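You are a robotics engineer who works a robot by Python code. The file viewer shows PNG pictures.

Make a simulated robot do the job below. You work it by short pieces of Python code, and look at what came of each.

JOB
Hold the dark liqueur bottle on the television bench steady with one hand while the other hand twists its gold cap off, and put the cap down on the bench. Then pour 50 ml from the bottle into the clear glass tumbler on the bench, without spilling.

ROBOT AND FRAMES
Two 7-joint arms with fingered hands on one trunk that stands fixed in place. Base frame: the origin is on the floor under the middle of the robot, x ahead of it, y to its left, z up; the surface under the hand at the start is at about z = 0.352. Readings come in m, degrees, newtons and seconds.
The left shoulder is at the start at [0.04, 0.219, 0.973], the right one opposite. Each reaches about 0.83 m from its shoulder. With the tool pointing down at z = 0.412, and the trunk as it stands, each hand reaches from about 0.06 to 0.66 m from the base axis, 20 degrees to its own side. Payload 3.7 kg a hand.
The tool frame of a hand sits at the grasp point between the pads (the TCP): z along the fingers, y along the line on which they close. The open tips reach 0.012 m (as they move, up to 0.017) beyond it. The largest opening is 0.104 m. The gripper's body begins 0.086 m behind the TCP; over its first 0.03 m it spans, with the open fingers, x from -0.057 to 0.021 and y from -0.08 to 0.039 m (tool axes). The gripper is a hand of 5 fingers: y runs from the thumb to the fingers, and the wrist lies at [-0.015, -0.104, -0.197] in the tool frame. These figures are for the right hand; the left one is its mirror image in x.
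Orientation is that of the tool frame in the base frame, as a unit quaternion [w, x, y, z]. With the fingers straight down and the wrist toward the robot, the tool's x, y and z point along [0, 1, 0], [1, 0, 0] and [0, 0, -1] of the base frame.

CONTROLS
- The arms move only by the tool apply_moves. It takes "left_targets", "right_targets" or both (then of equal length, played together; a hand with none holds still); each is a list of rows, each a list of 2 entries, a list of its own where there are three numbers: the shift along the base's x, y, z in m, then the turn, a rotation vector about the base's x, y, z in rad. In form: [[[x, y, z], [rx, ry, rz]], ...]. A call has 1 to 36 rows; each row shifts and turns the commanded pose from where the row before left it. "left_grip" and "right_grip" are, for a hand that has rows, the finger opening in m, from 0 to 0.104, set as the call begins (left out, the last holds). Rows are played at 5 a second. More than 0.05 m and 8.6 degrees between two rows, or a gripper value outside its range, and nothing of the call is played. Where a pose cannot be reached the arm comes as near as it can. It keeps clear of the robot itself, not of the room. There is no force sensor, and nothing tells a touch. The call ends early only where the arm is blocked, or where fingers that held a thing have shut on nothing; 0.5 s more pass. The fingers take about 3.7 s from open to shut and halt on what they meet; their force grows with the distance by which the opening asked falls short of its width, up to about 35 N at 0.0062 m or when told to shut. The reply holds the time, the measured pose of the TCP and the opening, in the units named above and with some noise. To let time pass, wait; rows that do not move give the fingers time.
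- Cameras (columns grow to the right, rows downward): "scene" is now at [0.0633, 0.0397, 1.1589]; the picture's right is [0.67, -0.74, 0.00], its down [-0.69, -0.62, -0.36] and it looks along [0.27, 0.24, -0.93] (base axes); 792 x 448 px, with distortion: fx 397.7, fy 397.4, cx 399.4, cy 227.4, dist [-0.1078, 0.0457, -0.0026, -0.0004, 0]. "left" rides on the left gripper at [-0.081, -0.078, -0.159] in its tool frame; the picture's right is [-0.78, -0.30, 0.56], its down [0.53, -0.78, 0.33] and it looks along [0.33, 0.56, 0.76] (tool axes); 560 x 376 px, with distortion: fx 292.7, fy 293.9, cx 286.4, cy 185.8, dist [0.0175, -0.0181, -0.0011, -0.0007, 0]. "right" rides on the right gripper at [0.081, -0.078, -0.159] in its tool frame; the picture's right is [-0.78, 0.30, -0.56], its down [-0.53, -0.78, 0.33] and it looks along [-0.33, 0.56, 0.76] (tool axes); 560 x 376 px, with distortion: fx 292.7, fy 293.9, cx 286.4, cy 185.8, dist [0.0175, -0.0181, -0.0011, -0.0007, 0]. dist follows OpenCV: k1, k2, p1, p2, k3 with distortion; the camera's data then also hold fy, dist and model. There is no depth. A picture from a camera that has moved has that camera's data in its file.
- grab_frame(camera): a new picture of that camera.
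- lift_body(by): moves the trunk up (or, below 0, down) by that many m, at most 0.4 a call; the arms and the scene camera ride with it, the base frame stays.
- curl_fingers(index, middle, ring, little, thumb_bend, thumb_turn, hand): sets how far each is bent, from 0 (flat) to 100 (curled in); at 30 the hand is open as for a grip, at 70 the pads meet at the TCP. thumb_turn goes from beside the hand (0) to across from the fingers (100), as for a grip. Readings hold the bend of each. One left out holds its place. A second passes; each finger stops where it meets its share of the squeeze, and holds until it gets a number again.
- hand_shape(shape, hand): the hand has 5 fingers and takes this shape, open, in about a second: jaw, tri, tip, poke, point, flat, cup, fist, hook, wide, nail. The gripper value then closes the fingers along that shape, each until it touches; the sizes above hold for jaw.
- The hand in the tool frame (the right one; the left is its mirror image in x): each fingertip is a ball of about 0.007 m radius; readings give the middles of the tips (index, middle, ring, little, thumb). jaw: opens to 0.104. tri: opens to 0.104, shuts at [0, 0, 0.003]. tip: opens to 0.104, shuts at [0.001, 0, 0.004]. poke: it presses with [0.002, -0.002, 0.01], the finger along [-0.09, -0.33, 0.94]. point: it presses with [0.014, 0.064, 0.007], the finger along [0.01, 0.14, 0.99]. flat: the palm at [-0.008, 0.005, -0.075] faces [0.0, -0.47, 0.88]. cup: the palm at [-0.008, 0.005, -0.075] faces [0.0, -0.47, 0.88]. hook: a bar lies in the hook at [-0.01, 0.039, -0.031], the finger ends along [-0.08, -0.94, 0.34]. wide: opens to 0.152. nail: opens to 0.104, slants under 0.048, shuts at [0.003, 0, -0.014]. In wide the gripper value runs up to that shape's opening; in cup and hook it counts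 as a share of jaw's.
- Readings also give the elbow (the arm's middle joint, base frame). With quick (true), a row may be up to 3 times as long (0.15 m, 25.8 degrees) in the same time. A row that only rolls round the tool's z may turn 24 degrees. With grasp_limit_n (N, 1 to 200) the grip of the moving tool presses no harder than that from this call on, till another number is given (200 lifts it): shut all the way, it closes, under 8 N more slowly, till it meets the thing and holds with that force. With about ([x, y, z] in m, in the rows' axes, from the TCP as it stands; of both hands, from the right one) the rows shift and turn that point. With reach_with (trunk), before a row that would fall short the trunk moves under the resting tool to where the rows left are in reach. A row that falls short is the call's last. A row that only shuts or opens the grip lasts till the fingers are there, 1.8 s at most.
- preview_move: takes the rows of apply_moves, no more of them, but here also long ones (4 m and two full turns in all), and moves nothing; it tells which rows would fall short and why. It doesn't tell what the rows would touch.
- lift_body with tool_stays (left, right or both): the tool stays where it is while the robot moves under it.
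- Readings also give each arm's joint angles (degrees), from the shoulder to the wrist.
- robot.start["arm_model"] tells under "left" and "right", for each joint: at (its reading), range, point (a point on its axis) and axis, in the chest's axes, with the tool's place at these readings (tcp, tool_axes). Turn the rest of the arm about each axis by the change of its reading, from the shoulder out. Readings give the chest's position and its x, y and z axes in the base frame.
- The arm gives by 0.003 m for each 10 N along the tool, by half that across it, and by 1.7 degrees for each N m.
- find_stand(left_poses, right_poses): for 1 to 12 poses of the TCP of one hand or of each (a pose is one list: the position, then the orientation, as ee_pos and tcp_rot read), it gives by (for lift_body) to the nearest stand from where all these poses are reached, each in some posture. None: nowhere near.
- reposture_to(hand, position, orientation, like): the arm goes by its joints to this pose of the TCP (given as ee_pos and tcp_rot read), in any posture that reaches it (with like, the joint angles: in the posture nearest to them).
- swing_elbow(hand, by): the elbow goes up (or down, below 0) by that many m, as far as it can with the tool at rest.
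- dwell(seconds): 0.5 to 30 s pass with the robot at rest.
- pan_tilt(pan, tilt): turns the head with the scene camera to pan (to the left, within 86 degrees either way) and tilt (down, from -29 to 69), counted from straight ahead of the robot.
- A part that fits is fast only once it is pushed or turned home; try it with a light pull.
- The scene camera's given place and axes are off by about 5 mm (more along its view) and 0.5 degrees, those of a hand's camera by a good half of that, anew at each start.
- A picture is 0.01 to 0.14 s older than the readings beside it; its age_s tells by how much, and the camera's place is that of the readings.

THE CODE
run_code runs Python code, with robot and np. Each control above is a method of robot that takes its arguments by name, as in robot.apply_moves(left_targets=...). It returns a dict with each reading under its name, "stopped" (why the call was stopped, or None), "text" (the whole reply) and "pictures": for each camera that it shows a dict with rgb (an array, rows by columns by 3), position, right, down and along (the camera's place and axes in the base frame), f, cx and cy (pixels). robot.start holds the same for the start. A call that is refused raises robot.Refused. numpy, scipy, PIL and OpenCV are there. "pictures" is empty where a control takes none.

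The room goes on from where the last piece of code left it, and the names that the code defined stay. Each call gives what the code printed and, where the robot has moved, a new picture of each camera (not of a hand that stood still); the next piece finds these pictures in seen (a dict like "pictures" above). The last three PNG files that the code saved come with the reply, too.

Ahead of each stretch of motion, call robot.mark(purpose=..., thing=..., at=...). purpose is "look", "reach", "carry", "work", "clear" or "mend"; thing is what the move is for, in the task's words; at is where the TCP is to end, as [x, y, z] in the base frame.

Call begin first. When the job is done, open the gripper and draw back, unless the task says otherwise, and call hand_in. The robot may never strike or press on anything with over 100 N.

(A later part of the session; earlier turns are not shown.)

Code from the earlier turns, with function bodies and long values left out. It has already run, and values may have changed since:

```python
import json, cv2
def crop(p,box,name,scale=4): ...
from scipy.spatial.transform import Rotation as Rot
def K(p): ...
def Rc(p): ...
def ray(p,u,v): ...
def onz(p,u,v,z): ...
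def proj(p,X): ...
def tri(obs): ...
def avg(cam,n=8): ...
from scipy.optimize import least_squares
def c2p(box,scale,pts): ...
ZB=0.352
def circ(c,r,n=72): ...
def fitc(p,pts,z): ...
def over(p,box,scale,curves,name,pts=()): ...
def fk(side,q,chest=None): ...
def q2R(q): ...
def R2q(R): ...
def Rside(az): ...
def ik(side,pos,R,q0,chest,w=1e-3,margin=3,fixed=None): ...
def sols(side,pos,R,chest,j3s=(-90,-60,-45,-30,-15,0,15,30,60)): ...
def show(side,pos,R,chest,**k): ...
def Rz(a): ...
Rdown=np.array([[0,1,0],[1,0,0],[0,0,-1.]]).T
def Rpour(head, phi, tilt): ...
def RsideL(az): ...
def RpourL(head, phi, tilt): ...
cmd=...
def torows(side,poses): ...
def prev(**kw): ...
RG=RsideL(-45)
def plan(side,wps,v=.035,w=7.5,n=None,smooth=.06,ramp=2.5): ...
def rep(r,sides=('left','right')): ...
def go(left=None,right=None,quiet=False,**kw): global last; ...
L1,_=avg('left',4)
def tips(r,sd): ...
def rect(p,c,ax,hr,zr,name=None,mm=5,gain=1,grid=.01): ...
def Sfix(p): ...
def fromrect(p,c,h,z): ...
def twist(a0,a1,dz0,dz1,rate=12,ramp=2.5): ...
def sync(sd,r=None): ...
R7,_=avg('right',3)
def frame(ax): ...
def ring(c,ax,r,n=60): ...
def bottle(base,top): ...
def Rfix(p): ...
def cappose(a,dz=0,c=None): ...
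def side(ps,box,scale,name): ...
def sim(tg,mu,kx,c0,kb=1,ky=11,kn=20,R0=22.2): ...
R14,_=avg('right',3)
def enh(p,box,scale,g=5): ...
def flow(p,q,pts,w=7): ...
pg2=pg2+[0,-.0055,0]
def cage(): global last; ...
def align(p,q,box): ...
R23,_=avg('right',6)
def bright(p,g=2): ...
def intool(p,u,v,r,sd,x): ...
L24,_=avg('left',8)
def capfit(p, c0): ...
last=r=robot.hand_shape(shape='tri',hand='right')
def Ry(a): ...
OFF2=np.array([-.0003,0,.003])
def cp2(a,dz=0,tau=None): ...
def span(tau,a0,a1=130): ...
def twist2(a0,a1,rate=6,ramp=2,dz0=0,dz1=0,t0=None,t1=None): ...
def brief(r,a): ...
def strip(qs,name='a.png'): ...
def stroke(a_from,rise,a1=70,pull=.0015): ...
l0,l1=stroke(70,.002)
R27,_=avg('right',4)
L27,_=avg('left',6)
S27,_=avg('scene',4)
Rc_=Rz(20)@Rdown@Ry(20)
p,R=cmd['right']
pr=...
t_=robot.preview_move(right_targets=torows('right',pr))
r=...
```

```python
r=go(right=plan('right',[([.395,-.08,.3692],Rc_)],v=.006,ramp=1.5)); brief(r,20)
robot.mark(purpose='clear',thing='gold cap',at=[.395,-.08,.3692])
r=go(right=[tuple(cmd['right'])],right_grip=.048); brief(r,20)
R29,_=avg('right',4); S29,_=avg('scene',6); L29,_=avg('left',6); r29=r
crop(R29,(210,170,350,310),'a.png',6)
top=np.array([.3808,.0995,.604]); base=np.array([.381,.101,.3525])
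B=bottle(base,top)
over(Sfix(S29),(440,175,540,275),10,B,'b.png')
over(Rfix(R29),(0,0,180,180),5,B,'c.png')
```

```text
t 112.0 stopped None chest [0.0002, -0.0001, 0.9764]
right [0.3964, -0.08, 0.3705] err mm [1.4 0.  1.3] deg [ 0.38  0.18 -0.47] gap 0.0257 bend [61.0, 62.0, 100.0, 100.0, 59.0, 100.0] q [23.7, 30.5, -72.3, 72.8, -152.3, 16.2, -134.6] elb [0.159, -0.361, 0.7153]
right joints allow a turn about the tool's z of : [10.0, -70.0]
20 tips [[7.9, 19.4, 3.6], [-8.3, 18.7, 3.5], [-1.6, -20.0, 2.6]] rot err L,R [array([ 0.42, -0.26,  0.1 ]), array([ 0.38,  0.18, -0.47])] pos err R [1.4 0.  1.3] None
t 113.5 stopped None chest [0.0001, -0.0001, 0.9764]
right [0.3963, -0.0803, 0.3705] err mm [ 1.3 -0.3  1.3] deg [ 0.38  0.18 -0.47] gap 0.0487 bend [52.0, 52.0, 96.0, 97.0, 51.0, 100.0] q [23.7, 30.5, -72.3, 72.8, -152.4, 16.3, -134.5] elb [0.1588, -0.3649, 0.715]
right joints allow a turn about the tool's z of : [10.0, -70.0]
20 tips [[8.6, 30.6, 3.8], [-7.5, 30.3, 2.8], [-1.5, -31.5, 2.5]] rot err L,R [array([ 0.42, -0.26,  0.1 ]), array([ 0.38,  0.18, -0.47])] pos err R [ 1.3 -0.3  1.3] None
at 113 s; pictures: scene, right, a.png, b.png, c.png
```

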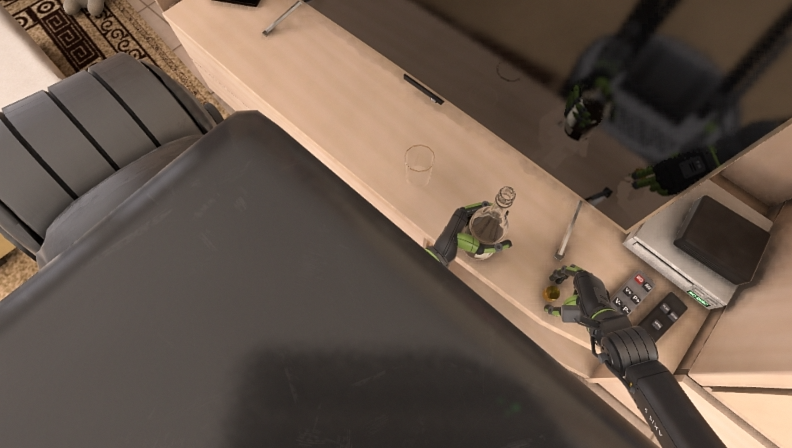

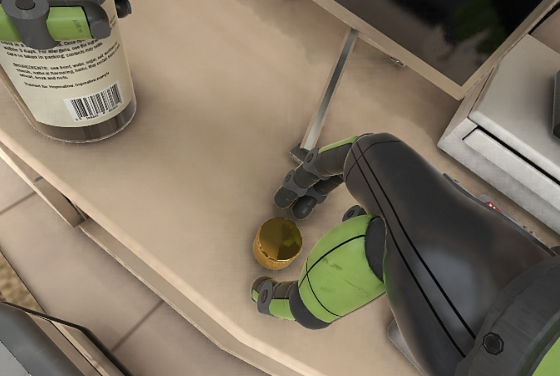

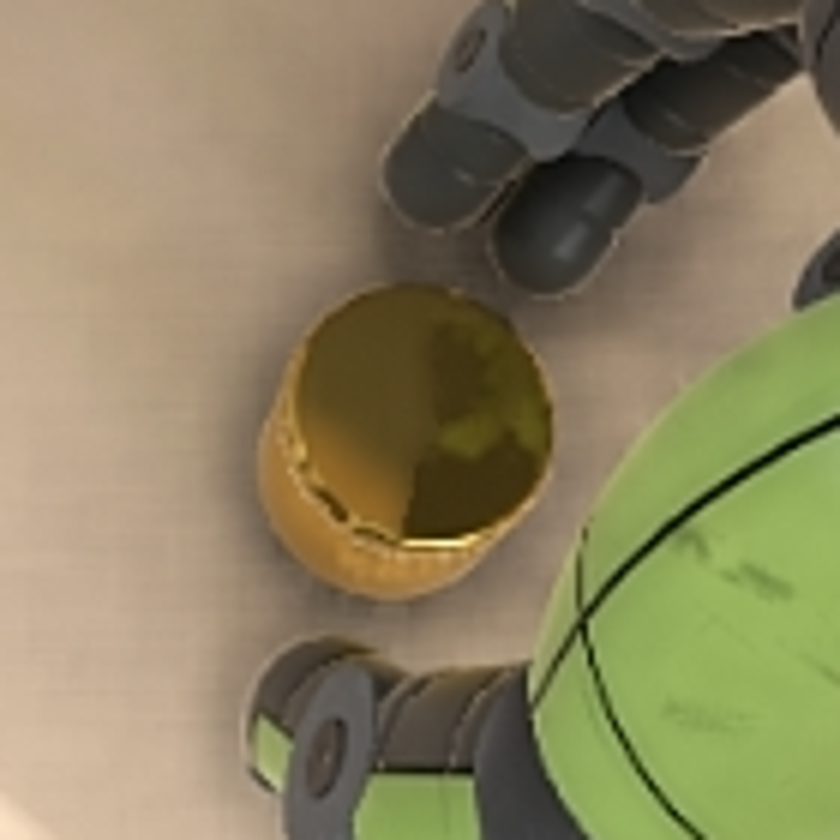

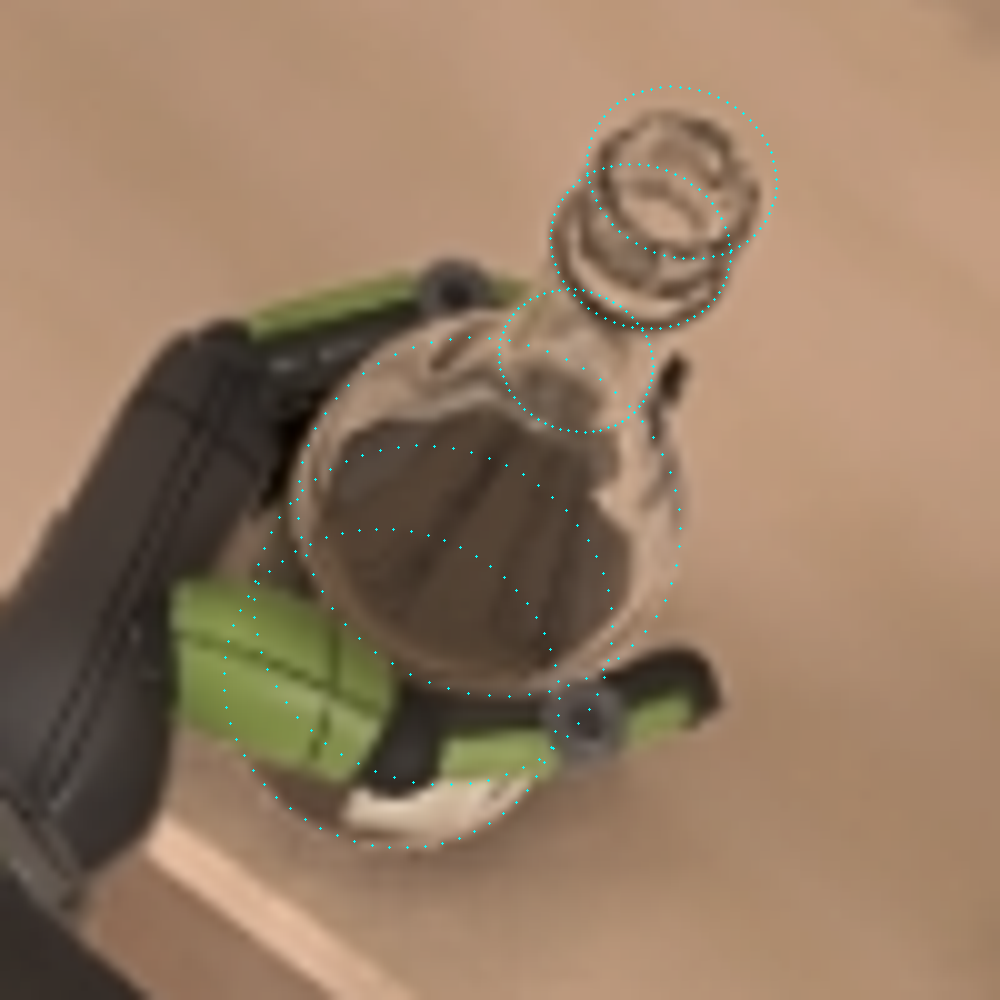

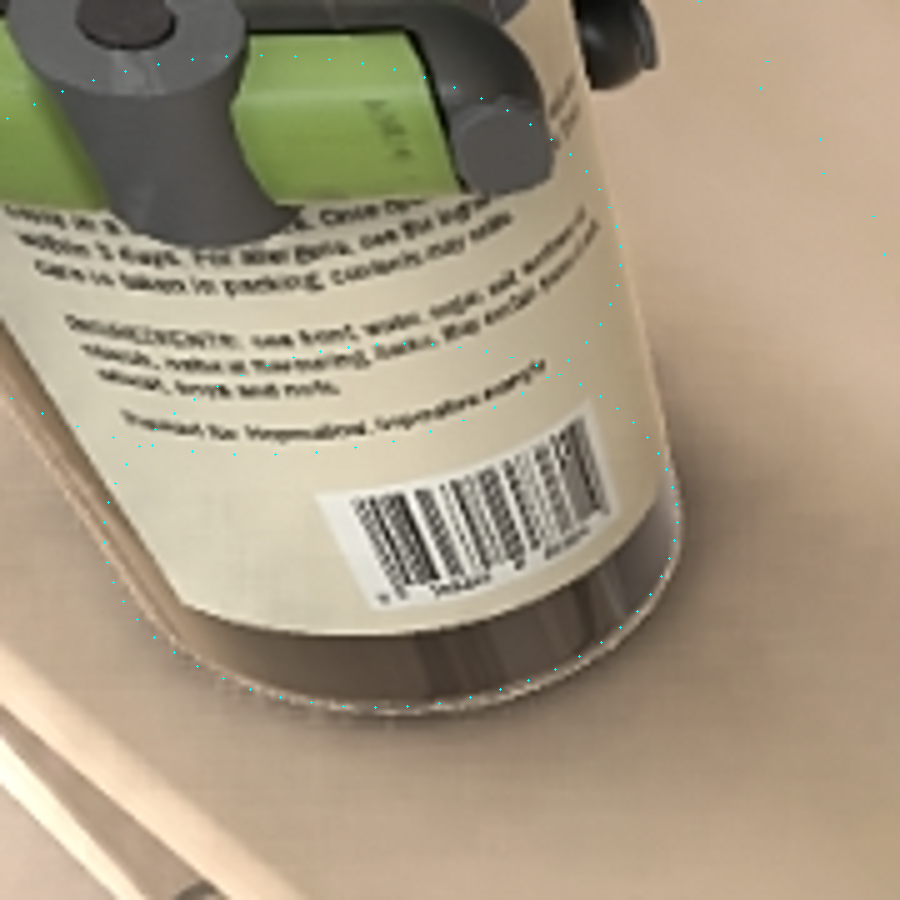

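```python
def capacity(th,rb=.0335):
    h=np.arange(.005,.249,.0005); rr=np.interp(h,[.005,.112,.125,.178,.249],[rb,rb,rb-.003,.0105,.0105]); t=np.radians(th)
    # level = lowest point of the mouth; w = offset upward in the cross section
    w=((.249-h)*np.cos(t)-.0105*np.sin(t))/np.sin(t); x=np.clip(w/rr,-1,1)
    return (rr**2*(np.arcsin(x)+x*np.sqrt(1-x*x)+np.pi/2)).sum()*.0005*1e6
print([(th,round(capacity(th)),round(capacity(th,.030))) for th in [70,76,80,82,83,84,85,86,87,88,90]], np.pi*3.35**2*8.2,np.pi*9*8.2)
G=np.array([.4145,.305,.435])
mouth_w=np.array([.3808,.0997,.6015]); axw=mouth_w-base; axw/=np.linalg.norm(axw)
pm=np.array([.4073,.081,.4513]); Rm=Rot.from_rotvec(np.radians([.45,-.15,0])).as_matrix()@RG
mouth_t=Rm.T@(mouth_w-pm); ax_t=Rm.T@axw; print(mouth_t,ax_t)
def pourpose(th,lip):
    R=RpourL(-90,37,th); t=np.radians(th); up=np.array([0,np.cos(t),np.sin(t)])
    return (np.array(lip)+.0125*up-R@mouth_t,R)
HP=[((0,-.039,.002),.009),((0,-.046,-.02),.012),((0,-.047,-.06),.015),((0,-.04,-.09),.022),((-.006,.021,.003),.008),((.043,.043,-.012),.008),((.028,.04,-.03),.009),((.045,.02,-.08),.016),((.04,-.03,-.11),.02),((.015,-.104,-.197),.05),((-.081,-.078,-.159),.03)]
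def clear(p,R):
    m=p+R@mouth_t; a=R@ax_t
    P=np.vstack([ring(m-a*(.249-h),a,np.interp(h,[0,.112,.178,.249],[.037,.037,.0145,.0145]),24) for h in np.linspace(0,.249,40)]); rad=np.zeros(len(P))
    P=np.vstack([P,[p+R@np.array(x) for x,_ in HP]]); rad=np.r_[rad,[x for _,x in HP]]
    dr=np.maximum(np.linalg.norm(P[:,:2]-G[:2],axis=1)-.033,0); dz=np.maximum(P[:,2]-.437,0)
    return round((np.hypot(dr,dz)-rad).min(),3), round((np.hypot(np.maximum(.32-P[:,0],0),np.maximum(P[:,2]-ZB,0))-rad).min(),3)
LIP=G+[0,.010,0]
wl=[(pg2+[-.004,.003,.05],RG),(pg2+[-.02,.07,.115],RG),pourpose(6,[.385,.295,.72]),pourpose(28,[.405,.315,.665]),pourpose(62,[LIP[0],LIP[1],.525])]
pl=plan('left',wl,v=.022,w=4.5,smooth=.04,ramp=3.5); print(len(pl),[clear(*x) for x in pl])
prev(left=pl+[pourpose(80,[LIP[0],LIP[1],.46]),pourpose(92,[LIP[0],LIP[1],.45])])
def Rx(a): return Rot.from_euler('x',a,degrees=True).as_matrix()
def camat(p,R):
    q=dict(R29); q['position']=np.array(p)+R@[.081,-.078,-.159]
    for k,v in [('right',[-.777,.296,-.556]),('down',[-.534,-.778,.331]),('along',[-.335,.555,.761])]: q[k]=R@v
    return q
for p_,a_,tau,pit in [([.43,.13,.41],45,20,0),([.44,.15,.41],45,15,18),([.45,.17,.41],50,10,25),([.44,.17,.41],60,10,25)]:
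    R=Rz(a_)@Rdown@Rx(-pit)@Ry(tau); c=camat(p_,R); g=G-[0,0,.06]; d=g-c['position']
    print(p_,a_,tau,pit,'cam',c['position'].round(2),'d',np.linalg.norm(d).round(3),'elev',np.degrees(np.arcsin(-d[2]/np.linalg.norm(d))).round(),proj(c,[G-[0,0,.083],G,G+[0,0,.03]]).round().tolist(),'wrist',(p_+R@[-.015,-.104,-.197]).round(2))
    prev(right=[([.395,-.08,.45],Rc_),(p_,R)])
```

```text
[(70, 510, 413), (76, 488, 400), (80, 429, 357), (82, 378, 315), (83, 350, 291), (84, 321, 265), (85, 292, 239), (86, 261, 212), (87, 231, 184), (88, 201, 158), (90, 143, 106)] 289.1034931502739 231.8495378349267
[-0.1501 -0.0044 -0.0325] [-1.      0.0031 -0.0006]
30 [(np.float64(0.113), np.float64(0.002)), (np.float64(0.112), np.float64(0.011)), (np.float64(0.111), np.float64(0.026)), (np.float64(0.107), np.float64(0.046)), (np.float64(0.102), np.float64(0.063)), (np.float64(0.096), np.float64(0.078)), (np.float64(0.093), np.float64(0.093)), (np.float64(0.081), np.float64(0.105)), (np.float64(0.067), np.float64(0.112)), (np.float64(0.051), np.float64(0.115)), (np.float64(0.038), np.float64(0.115)), (np.float64(0.034), np.float64(0.116)), (np.float64(0.034), np.float64(0.116)), (np.float64(0.033), np.float64(0.117)), (np.float64(0.031), np.float64(0.116)), (np.float64(0.028), np.float64(0.113)), (np.float64(0.021), np.float64(0.106)), (np.float64(0.02), np.float64(0.099)), (np.float64(0.035), np.float64(0.092)), (np.float64(0.052), np.float64(0.085)), (np.float64(0.063), np.float64(0.078)), (np.float64(0.059), np.float64(0.071)), (np.float64(0.053), np.float64(0.064)), (np.float64(0.052), np.float64(0.057)), (np.float64(0.055), np.float64(0.051)), (np.float64(0.061), np.float64(0.045)), (np.float64(0.07), np.float64(0.04)), (np.float64(0.067), np.float64(0.036)), (np.float64(0.065), np.float64(0.035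)), (np.float64(0.064), np.float64(0.034))]
every row is in reach
[0.43, 0.13, 0.41] 45 20 0 cam [0.36 0.09 0.59] d 0.307 elev 44.0 [[179.0, 109.0], [174.0, 32.0], [171.0, -9.0]] wrist [ 0.41 -0.    0.59]
right hand would fall short: row 2 (row 2: joint 7 at its end (1 is at the shoulder); short by 0.008 m and 1.0 degrees; another posture of the arm reaches the last pose; with reach_with the robot looks for a place from which the rows are in reach)
[0.44, 0.15, 0.41] 45 15 18 cam [0.32 0.09 0.55] d 0.296 elev 37.0 [[157.0, 149.0], [172.0, 69.0], [179.0, 31.0]] wrist [ 0.38 -0.01  0.56]
every row is in reach
[0.45, 0.17, 0.41] 50 10 25 cam [0.32 0.09 0.53] d 0.28 elev 34.0 [[152.0, 164.0], [181.0, 83.0], [194.0, 45.0]] wrist [0.37 0.   0.54]
every row is in reach
[0.44, 0.17, 0.41] 60 10 25 cam [0.32 0.07 0.53] d 0.295 elev 32.0 [[187.0, 165.0], [219.0, 92.0], [233.0, 59.0]] wrist [ 0.39 -0.01  0.54]
every row is in reach
at 113 s; pictures: scene
```

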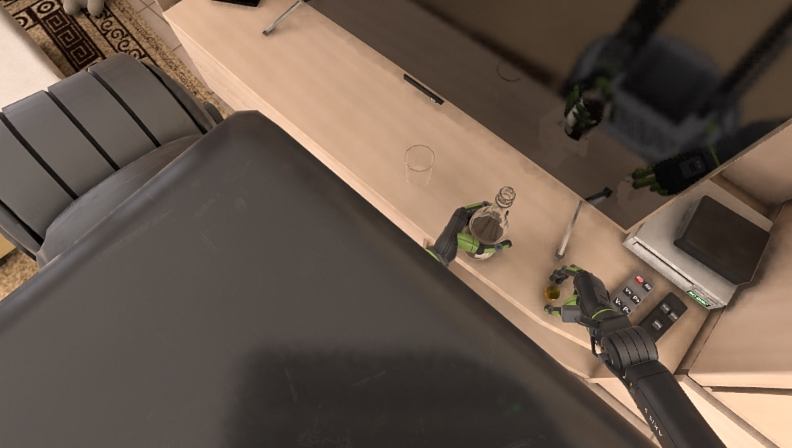

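```python
wl=[(pg2+[-.004,.003,.05],RG),(pg2+[-.02,.07,.12],RG),pourpose(6,[.385,.295,.73]),pourpose(28,[.405,.318,.675]),pourpose(62,[LIP[0],LIP[1],.525])]
pl=plan('left',wl,v=.022,w=4.5,smooth=.04,ramp=3.5)
Rv=Rz(47)@Rdown@Rx(-25)@Ry(10); pv=np.array([.455,.195,.405])
pr=plan('right',[([.395,-.08,.45],Rc_),([.41,.03,.46],Rz(30)@Rdown@Rx(-15)@Ry(14)),(pv,Rv)],n=len(pl),smooth=.04)
print(len(pl),np.min([clear(*x) for x in pl[3:]],0),[round(a_[0][1]-b_[0][1],2) for a_,b_ in zip(pl,pr)])
t_=robot.preview_move(left_targets=torows('left',pl),right_targets=torows('right',pr)); print(t_['text'][:200])
if 'every row' in t_['text']:
    robot.mark(purpose='carry',thing='dark liqueur bottle',at=[float(x) for x in pl[-1][0]])
    r=go(left=pl,right=pr); print(r['left_fingertips'])
    R30,_=avg('right',8); L30,_=avg('left',4); S30,_=avg('scene',6); r30=r
    print(align(L29,L30,(465,55,528,130))[1])
    over(Rfix(R30),(100,10,260,210),6,[circ(G,.032),circ([G[0],G[1],.3605],.025)],'a.png')
```

```text
30 [0.028 0.034] [np.float64(0.16), np.float64(0.16), np.float64(0.16), np.float64(0.17), np.float64(0.18), np.float64(0.19), np.float64(0.2), np.float64(0.21), np.float64(0.22), np.float64(0.23), np.float64(0.23), np.float64(0.24), np.float64(0.25), np.float64(0.26), np.float64(0.27), np.float64(0.27), np.float64(0.28), np.float64(0.28), np.float64(0.28), np.float64(0.29), np.float64(0.29), np.float64(0.28), np.float64(0.28), np.float64(0.28), np.float64(0.27), np.float64(0.27), np.float64(0.26), np.float64(0.26), np.float64(0.25), np.float64(0.25)]
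every row is in reach
left fingertips at the last pose, as now bent (base frame): [[0.459, 0.449, 0.468], [0.455, 0.461, 0.454], [0.455, 0.479, 0.452], [0.453, 0.501, 0.462], [0.422, 0.432, 0.423]]
ri
t 119.8 stopped None chest [0.0015, 0.0025, 0.9775]
left [0.4428, 0.447, 0.4498] err mm [-0.3  1.1 -1.6] deg [0.71 0.09 0.27] gap 0.0397 bend [59.0, 65.0, 61.0, 52.0, 50.0, 99.0] q [4.0, 15.7, 36.0, 37.3, 134.7, -57.4, -111.6] elb [0.0772, 0.3157, 0.6728]
right [0.4546, 0.1957, 0.407] err mm [-0.4  0.7  2. ] deg [ 0.43  0.43 -0.4 ] gap 0.0486 bend [52.0, 52.0, 95.0, 96.0, 51.0, 100.0] q [36.5, -13.2, -88.4, 23.4, -150.8, -13.2, -151.2] elb [0.2206, -0.1263, 0.7282]
left joints allow a turn about the tool's z of : [10.0, -80.0]
right joints allow a turn about the tool's z of : [0.0, 0.0]
[[-0.0062, 0.0225, 0.0035], [0.0107, 0.0155, 0.0025], [0.0276, 0.02, -0.0002], [0.0428, 0.0342, -0.0127], [-0.0008, -0.0369, 0.0017]]
[-0.4063 -0.8164 -0.0192 -0.0041  0.9459]
at 120 s; pictures: scene, right, left, a.png
```

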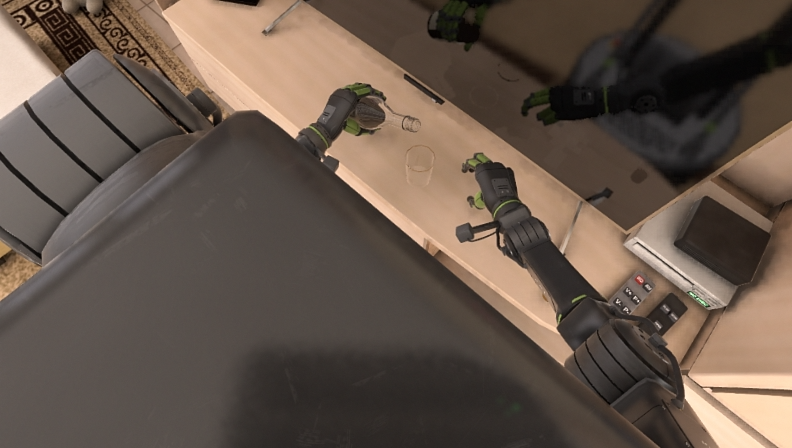

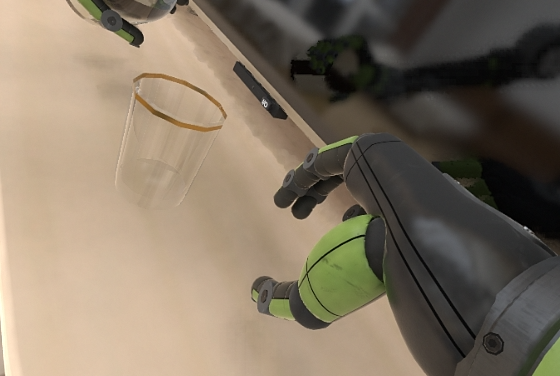

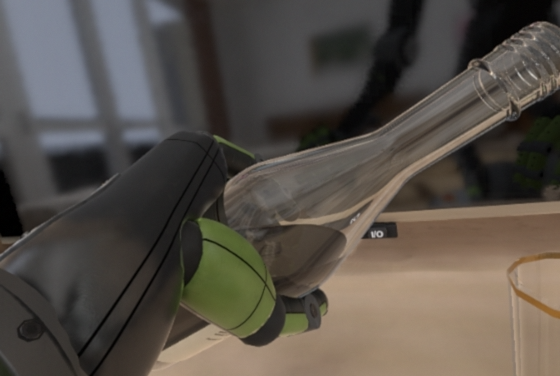

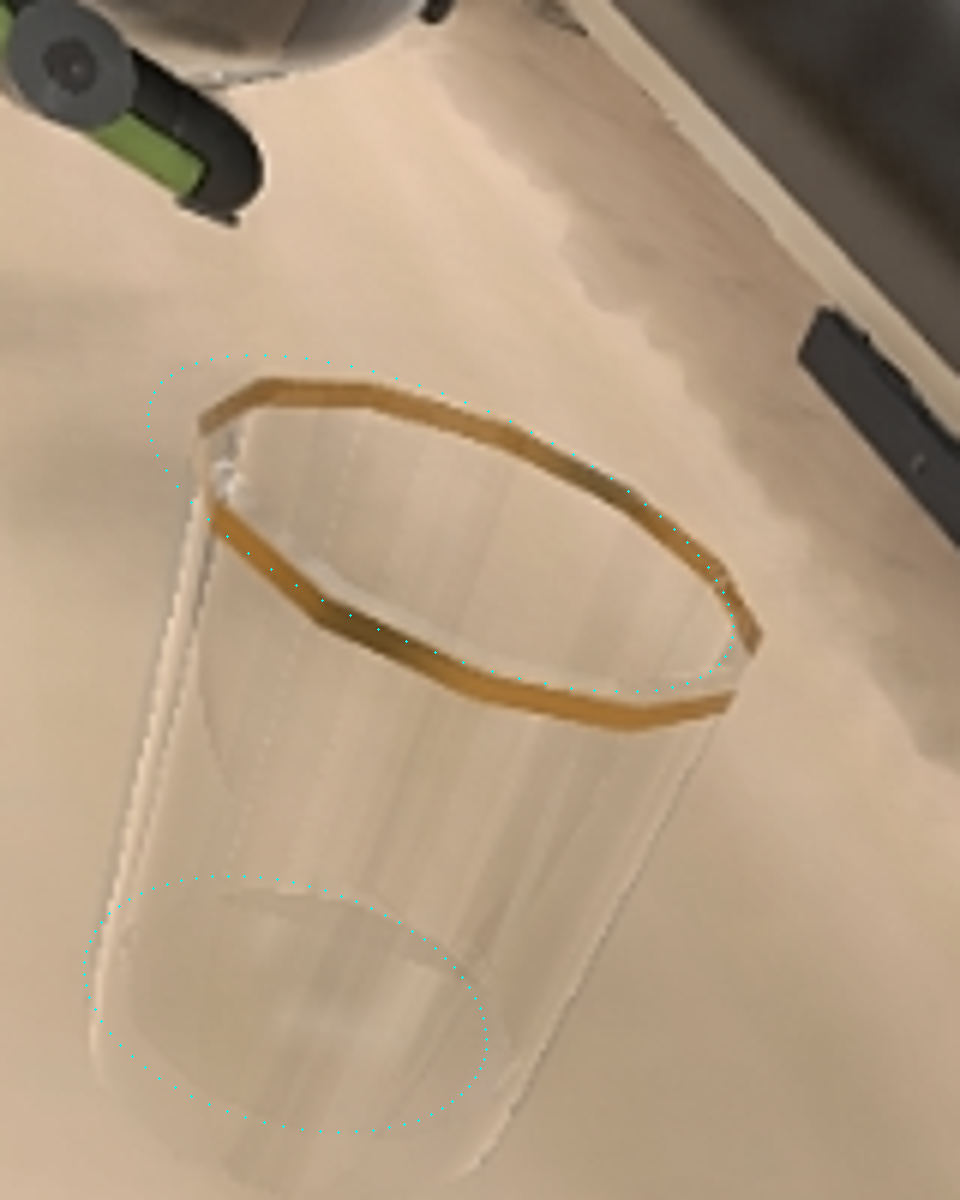

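```python
def rimpts(p,Gc,tol=9):
    uv=proj(p,circ(Gc,.032,200)); m=np.zeros(p['rgb'].shape[:2],np.uint8)
    cv2.polylines(m,[uv.round().astype(np.int32)],True,1,2*tol)
    hsv=cv2.cvtColor(p['rgb'],cv2.COLOR_RGB2HSV).astype(float); sat=hsv[...,1]
    if m.sum()<50: return np.zeros((0,2))
    md=np.median(sat[m>0]); hi=np.percentile(sat[m>0],98)
    ys,xs=np.nonzero((m>0)&(sat>(md+hi)/2)&(hsv[...,0]<25)&(hsv[...,0]>10)); return np.c_[xs,ys].astype(float)
views={'L1':L1,'L30':L30,'R7':Rfix(R7),'R14':Rfix(R14),'R23':Rfix(R23),'R27':Rfix(R27),'R30':Rfix(R30)}
data={}
for k,p in views.items():
    pts=rimpts(p,G+[.002,0,-.001]); data[k]=(np.array(p['position']),np.array([ray(p,*q) for q in pts]))
    o,D=data[k]; Q=(o+D*((.434-o[2])/D[:,2:]))[:,:2]
    f=least_squares(lambda a:np.linalg.norm(Q-a[:2],axis=1)-a[2],[G[0],G[1],.031],loss='soft_l1',f_scale=.002); print(k,len(pts),f.x,o)
def res(a):
    out=[]
    for k,(o,D) in data.items():
        Q=(o+D*((a[2]-o[2])/D[:,2:]))[:,:2]; out.append((np.linalg.norm(Q-a[:2],axis=1)-a[3])/np.sqrt(len(Q))*10)
    return np.concatenate(out)
gf=least_squares(res,[*G,.031],loss='soft_l1',f_scale=.002).x; print(gf)
Gr=np.array([.4175,.3035,0])
rect(Rfix(R30),Gr,[0,0,1],.045,(.32,.46),'a.png',mm=9,gain=4,grid=.005)
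```

```text
L1 444 [0.4145 0.3058 0.0319] [0.164  0.2136 0.5655]
L30 503 [0.4134 0.3014 0.0325] [0.2686 0.3892 0.5177]
R7 220 [0.4184 0.3035 0.0313] [0.2839 0.1451 0.7541]
R14 219 [0.4177 0.3027 0.0313] [0.3097 0.1961 0.754 ]
R23 210 [0.4184 0.3027 0.0314] [0.2733 0.1415 0.7547]
R27 115 [0.4158 0.3045 0.0316] [0.3359 0.0324 0.8203]
R30 770 [0.4172 0.3013 0.0308] [0.3206 0.1258 0.5286]
[0.4177 0.3041 0.4328 0.0314]
at 120 s; pictures: a.png
```

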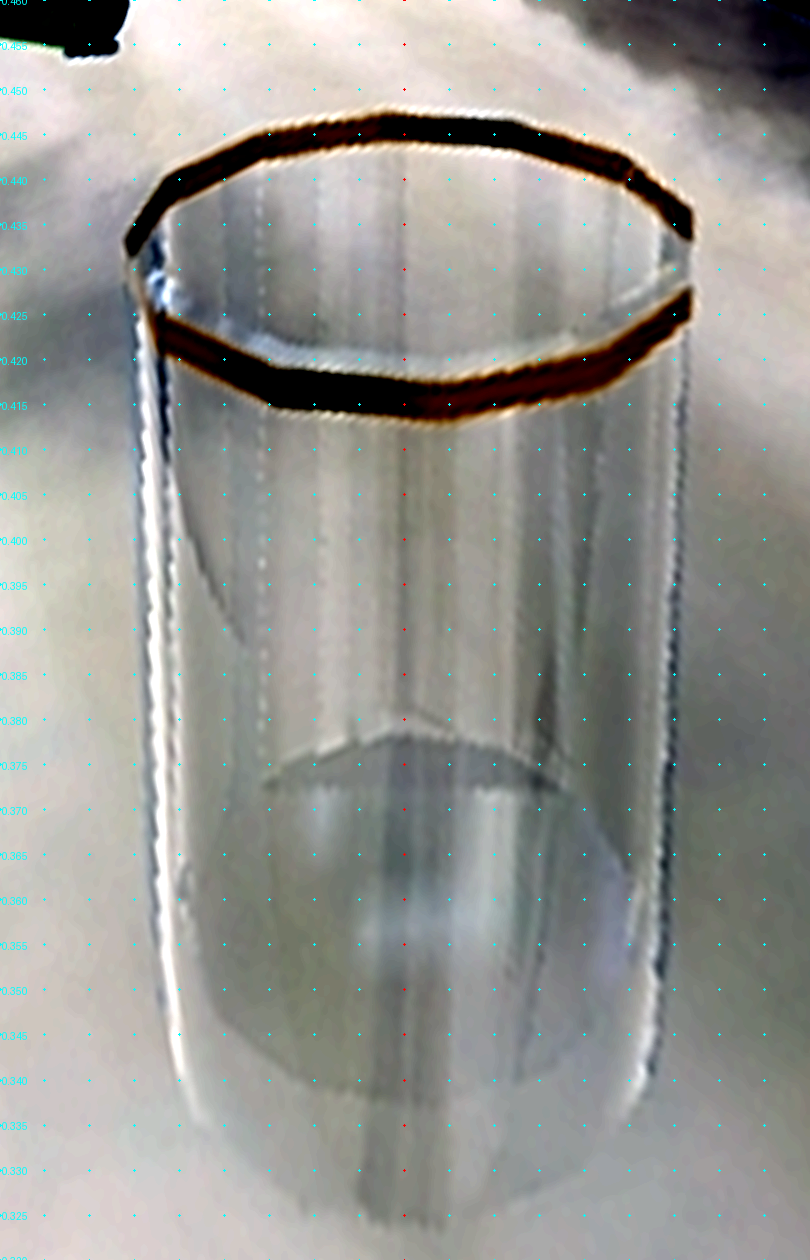

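```python
G=np.array([.4168,.3037,.435]); LIP=G+[0,.008,0]
def lipz(th): return float(np.interp(th,[62,70,76,80,83,95],[.525,.495,.472,.459,.453,.450]))
def pp(th): return pourpose(th,[LIP[0],LIP[1],lipz(th)])
print([(th,clear(*pp(th))) for th in (70,76,80,83,86,90)])
robot.mark(purpose='work',thing='pour 50 ml into the clear glass tumbler',at=[float(x) for x in pp(85)[0]])
pl=plan('left',[pp(70),pp(76),pp(79)],v=.012,w=2.2,ramp=2.5)
r=go(left=pl); th=79
def look(n=3):
    global Rn,Ln,Sn
    Rn,_=avg('right',n); Ln,_=avg('left',1); Sn,_=avg('scene',n)
    m=np.array(last['left_ee_pos'])+q2R(last['left_tcp_rot'])@mouth_t; a=q2R(last['left_tcp_rot'])@ax_t
    print('mouth',m,'tilt',np.degrees(np.arccos(a[2])))
    cc=[ring(m,a,.0128),circ(G,.032)]
    over(Rfix(Rn),(100,0,260,220),5,cc,'a.png'); over(Sfix(Sn),(340,80,460,200),7,cc,'b.png'); over(Ln,(160,0,560,330),3,cc,'c.png')
look()
```

```text
[(70, (np.float64(0.044), np.float64(0.034))), (76, (np.float64(0.026), np.float64(0.035))), (80, (np.float64(0.016), np.float64(0.037))), (83, (np.float64(0.011), np.float64(0.038))), (86, (np.float64(0.011), np.float64(0.045))), (90, (np.float64(0.012), np.float64(0.054)))]
t 122.6 stopped None chest [0.0016, 0.0025, 0.9775]
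left [0.4449, 0.4588, 0.4301] err mm [-0.5  0.4 -0. ] deg [ 0.51 -0.17 -0.04] gap 0.0395 bend [59.0, 65.0, 61.0, 52.0, 50.0, 99.0] q [9.5, 18.2, 38.9, 24.8, 132.5, -63.2, -133.0] elb [0.1044, 0.3314, 0.6838]
left joints allow a turn about the tool's z of : [0.0, -100.0]
mouth [0.416  0.3141 0.4731] tilt 79.34532640794734
at 123 s; pictures: scene, left, a.png, b.png, c.png
```

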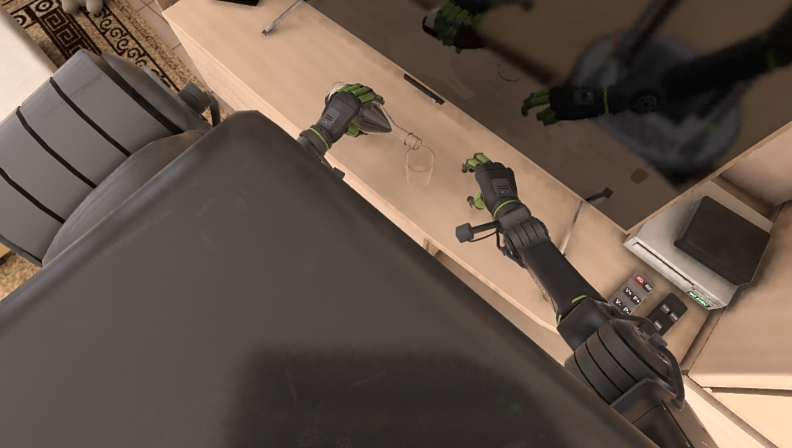

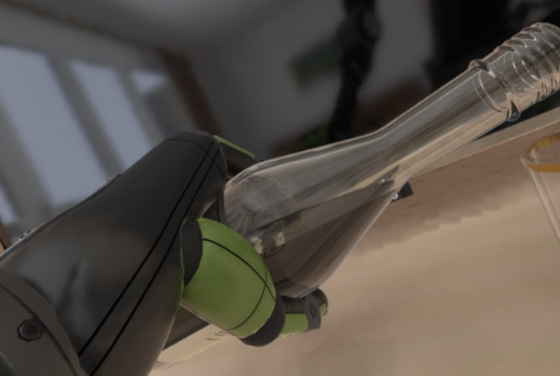

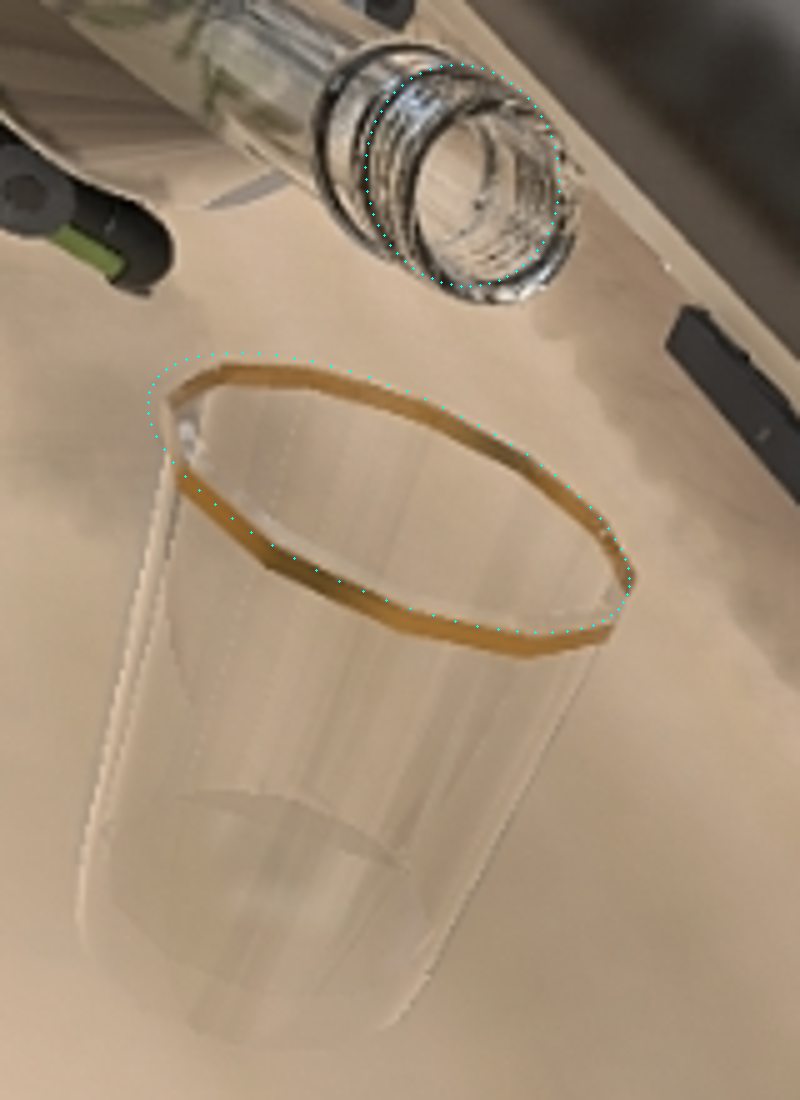

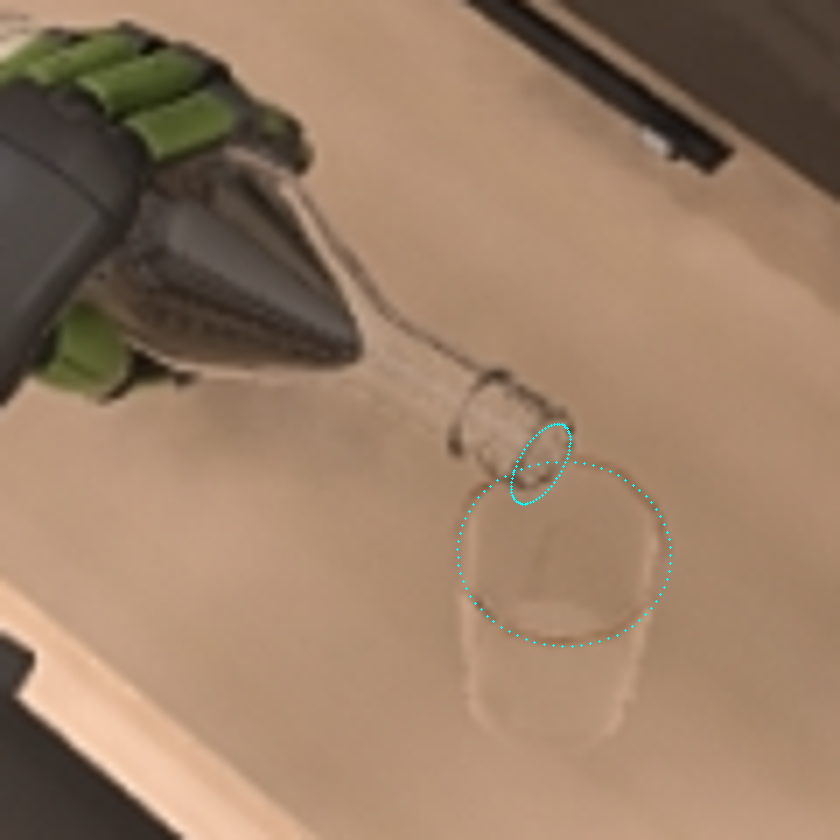

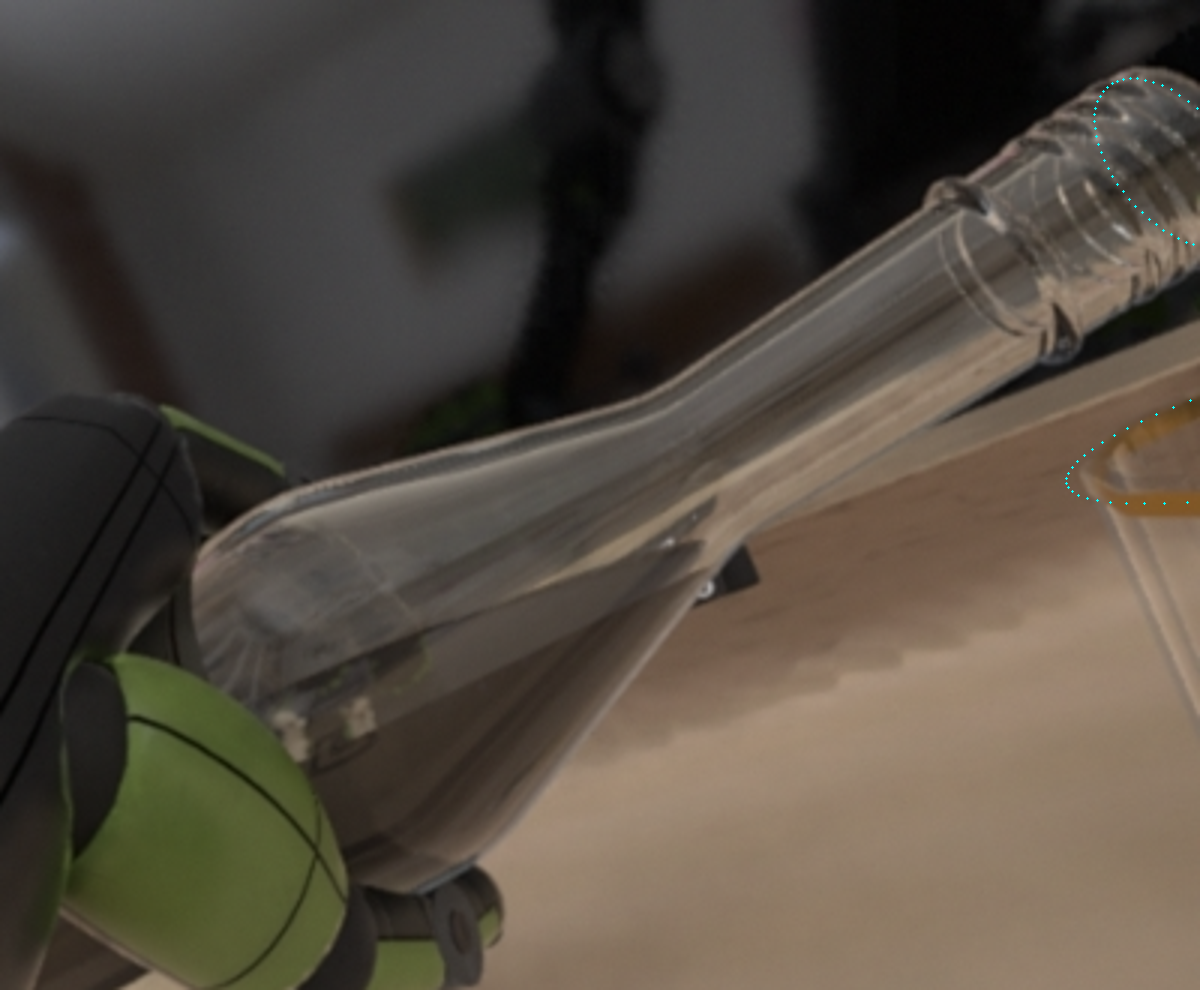

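```python
import time
Rref=Rfix(avg('right',10)[0])
Rcam=dict(Rref); 
for k in ['position','right','down','along']: Rcam[k]=R30[k]
print('shift vs R30',flow(R30,Rref,[(200,130),(150,111)]))
GC=np.array([.4181,.3032]); Z0=.3607
def rin(z): return .0244+(z-Z0)*.052
def vol(z):
    a,b=rin(Z0),rin(z); return np.pi*(z-Z0)*(a*a+a*b+b*b)/3*1e6
BX=(105,85,235,215); SS=4
ZS=np.arange(Z0,.412,.0004)
def mask(z):
    uv=proj(Rcam,np.vstack([circ([*GC,Z0],rin(Z0)),circ([*GC,z],rin(z))])); h=cv2.convexHull((((uv-BX[:2]+.5)*SS-.5)*16).round().astype(np.int32))
    m=np.zeros(((BX[3]-BX[1])*SS,(BX[2]-BX[0])*SS),np.uint8); cv2.fillConvexPoly(m,h,255,shift=4); return cv2.resize(m,None,fx=1/SS,fy=1/SS,interpolation=cv2.INTER_AREA)/255.
MS=np.array([mask(z) for z in ZS]); core=cv2.erode((MS[0]>.99).astype(np.uint8),np.ones((15,15)))>0
def gray(p): return p['rgb'][BX[1]:BX[3],BX[0]:BX[2]].astype(float).mean(2)
Gref=gray(Rref); bgm=cv2.dilate((MS[-1]>0).astype(np.uint8),np.ones((25,25)))==0
def level(p):
    ra=gray(p)/Gref; ra/=np.median(ra[bgm]); d=1-ra; c=np.median(d[core])
    if c<.04: return 0.,c
    sc=(MS*(np.clip(d/(.7*c),0,1)-.5)).sum((1,2)); return vol(ZS[np.argmax(sc)]),c
LIP=G+[-.001,.008,0]
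prev(left=[pp(t) for t in (81,83,85,87,89,91)])
r=go(left=plan('left',[pp(81),pp(83.5)],w=1.,v=.004,ramp=2),quiet=True); th=83.5
log=[];frames=[]
while True:
    p=robot.grab_frame(camera='right')['pictures']['right']; V,c=level(p); frames.append(p)
    tl=np.degrees(np.arccos((q2R(last['left_tcp_rot'])@ax_t)[2])); log.append((last['t'],th,tl,V)); print(np.round(log[-1],2),round(c,3))
    if c>.04 or th>=85.9: break
    th+=.8 if th<85 else .45
    r=go(left=[pp(th)],quiet=True)
look(1); print(level(Rn))
```

```text
shift vs R30 [(1.0, -0.25, 0.99), (0.0, -0.75, 0.99)]
every row is in reach
[124.1   83.5   83.42   0.  ] -0.001
[124.6   84.3   84.18   0.  ] -0.0
[125.4   85.1   85.56   0.  ] 0.0
[126.1   85.55  85.49   0.  ] 0.002
[126.6   86.    86.25   0.  ] 0.003
mouth [0.415  0.3119 0.4634] tilt 86.24847345435404
(0.0, np.float64(0.002148623526633031))
at 127 s; pictures: scene, left, a.png, b.png, c.png
```

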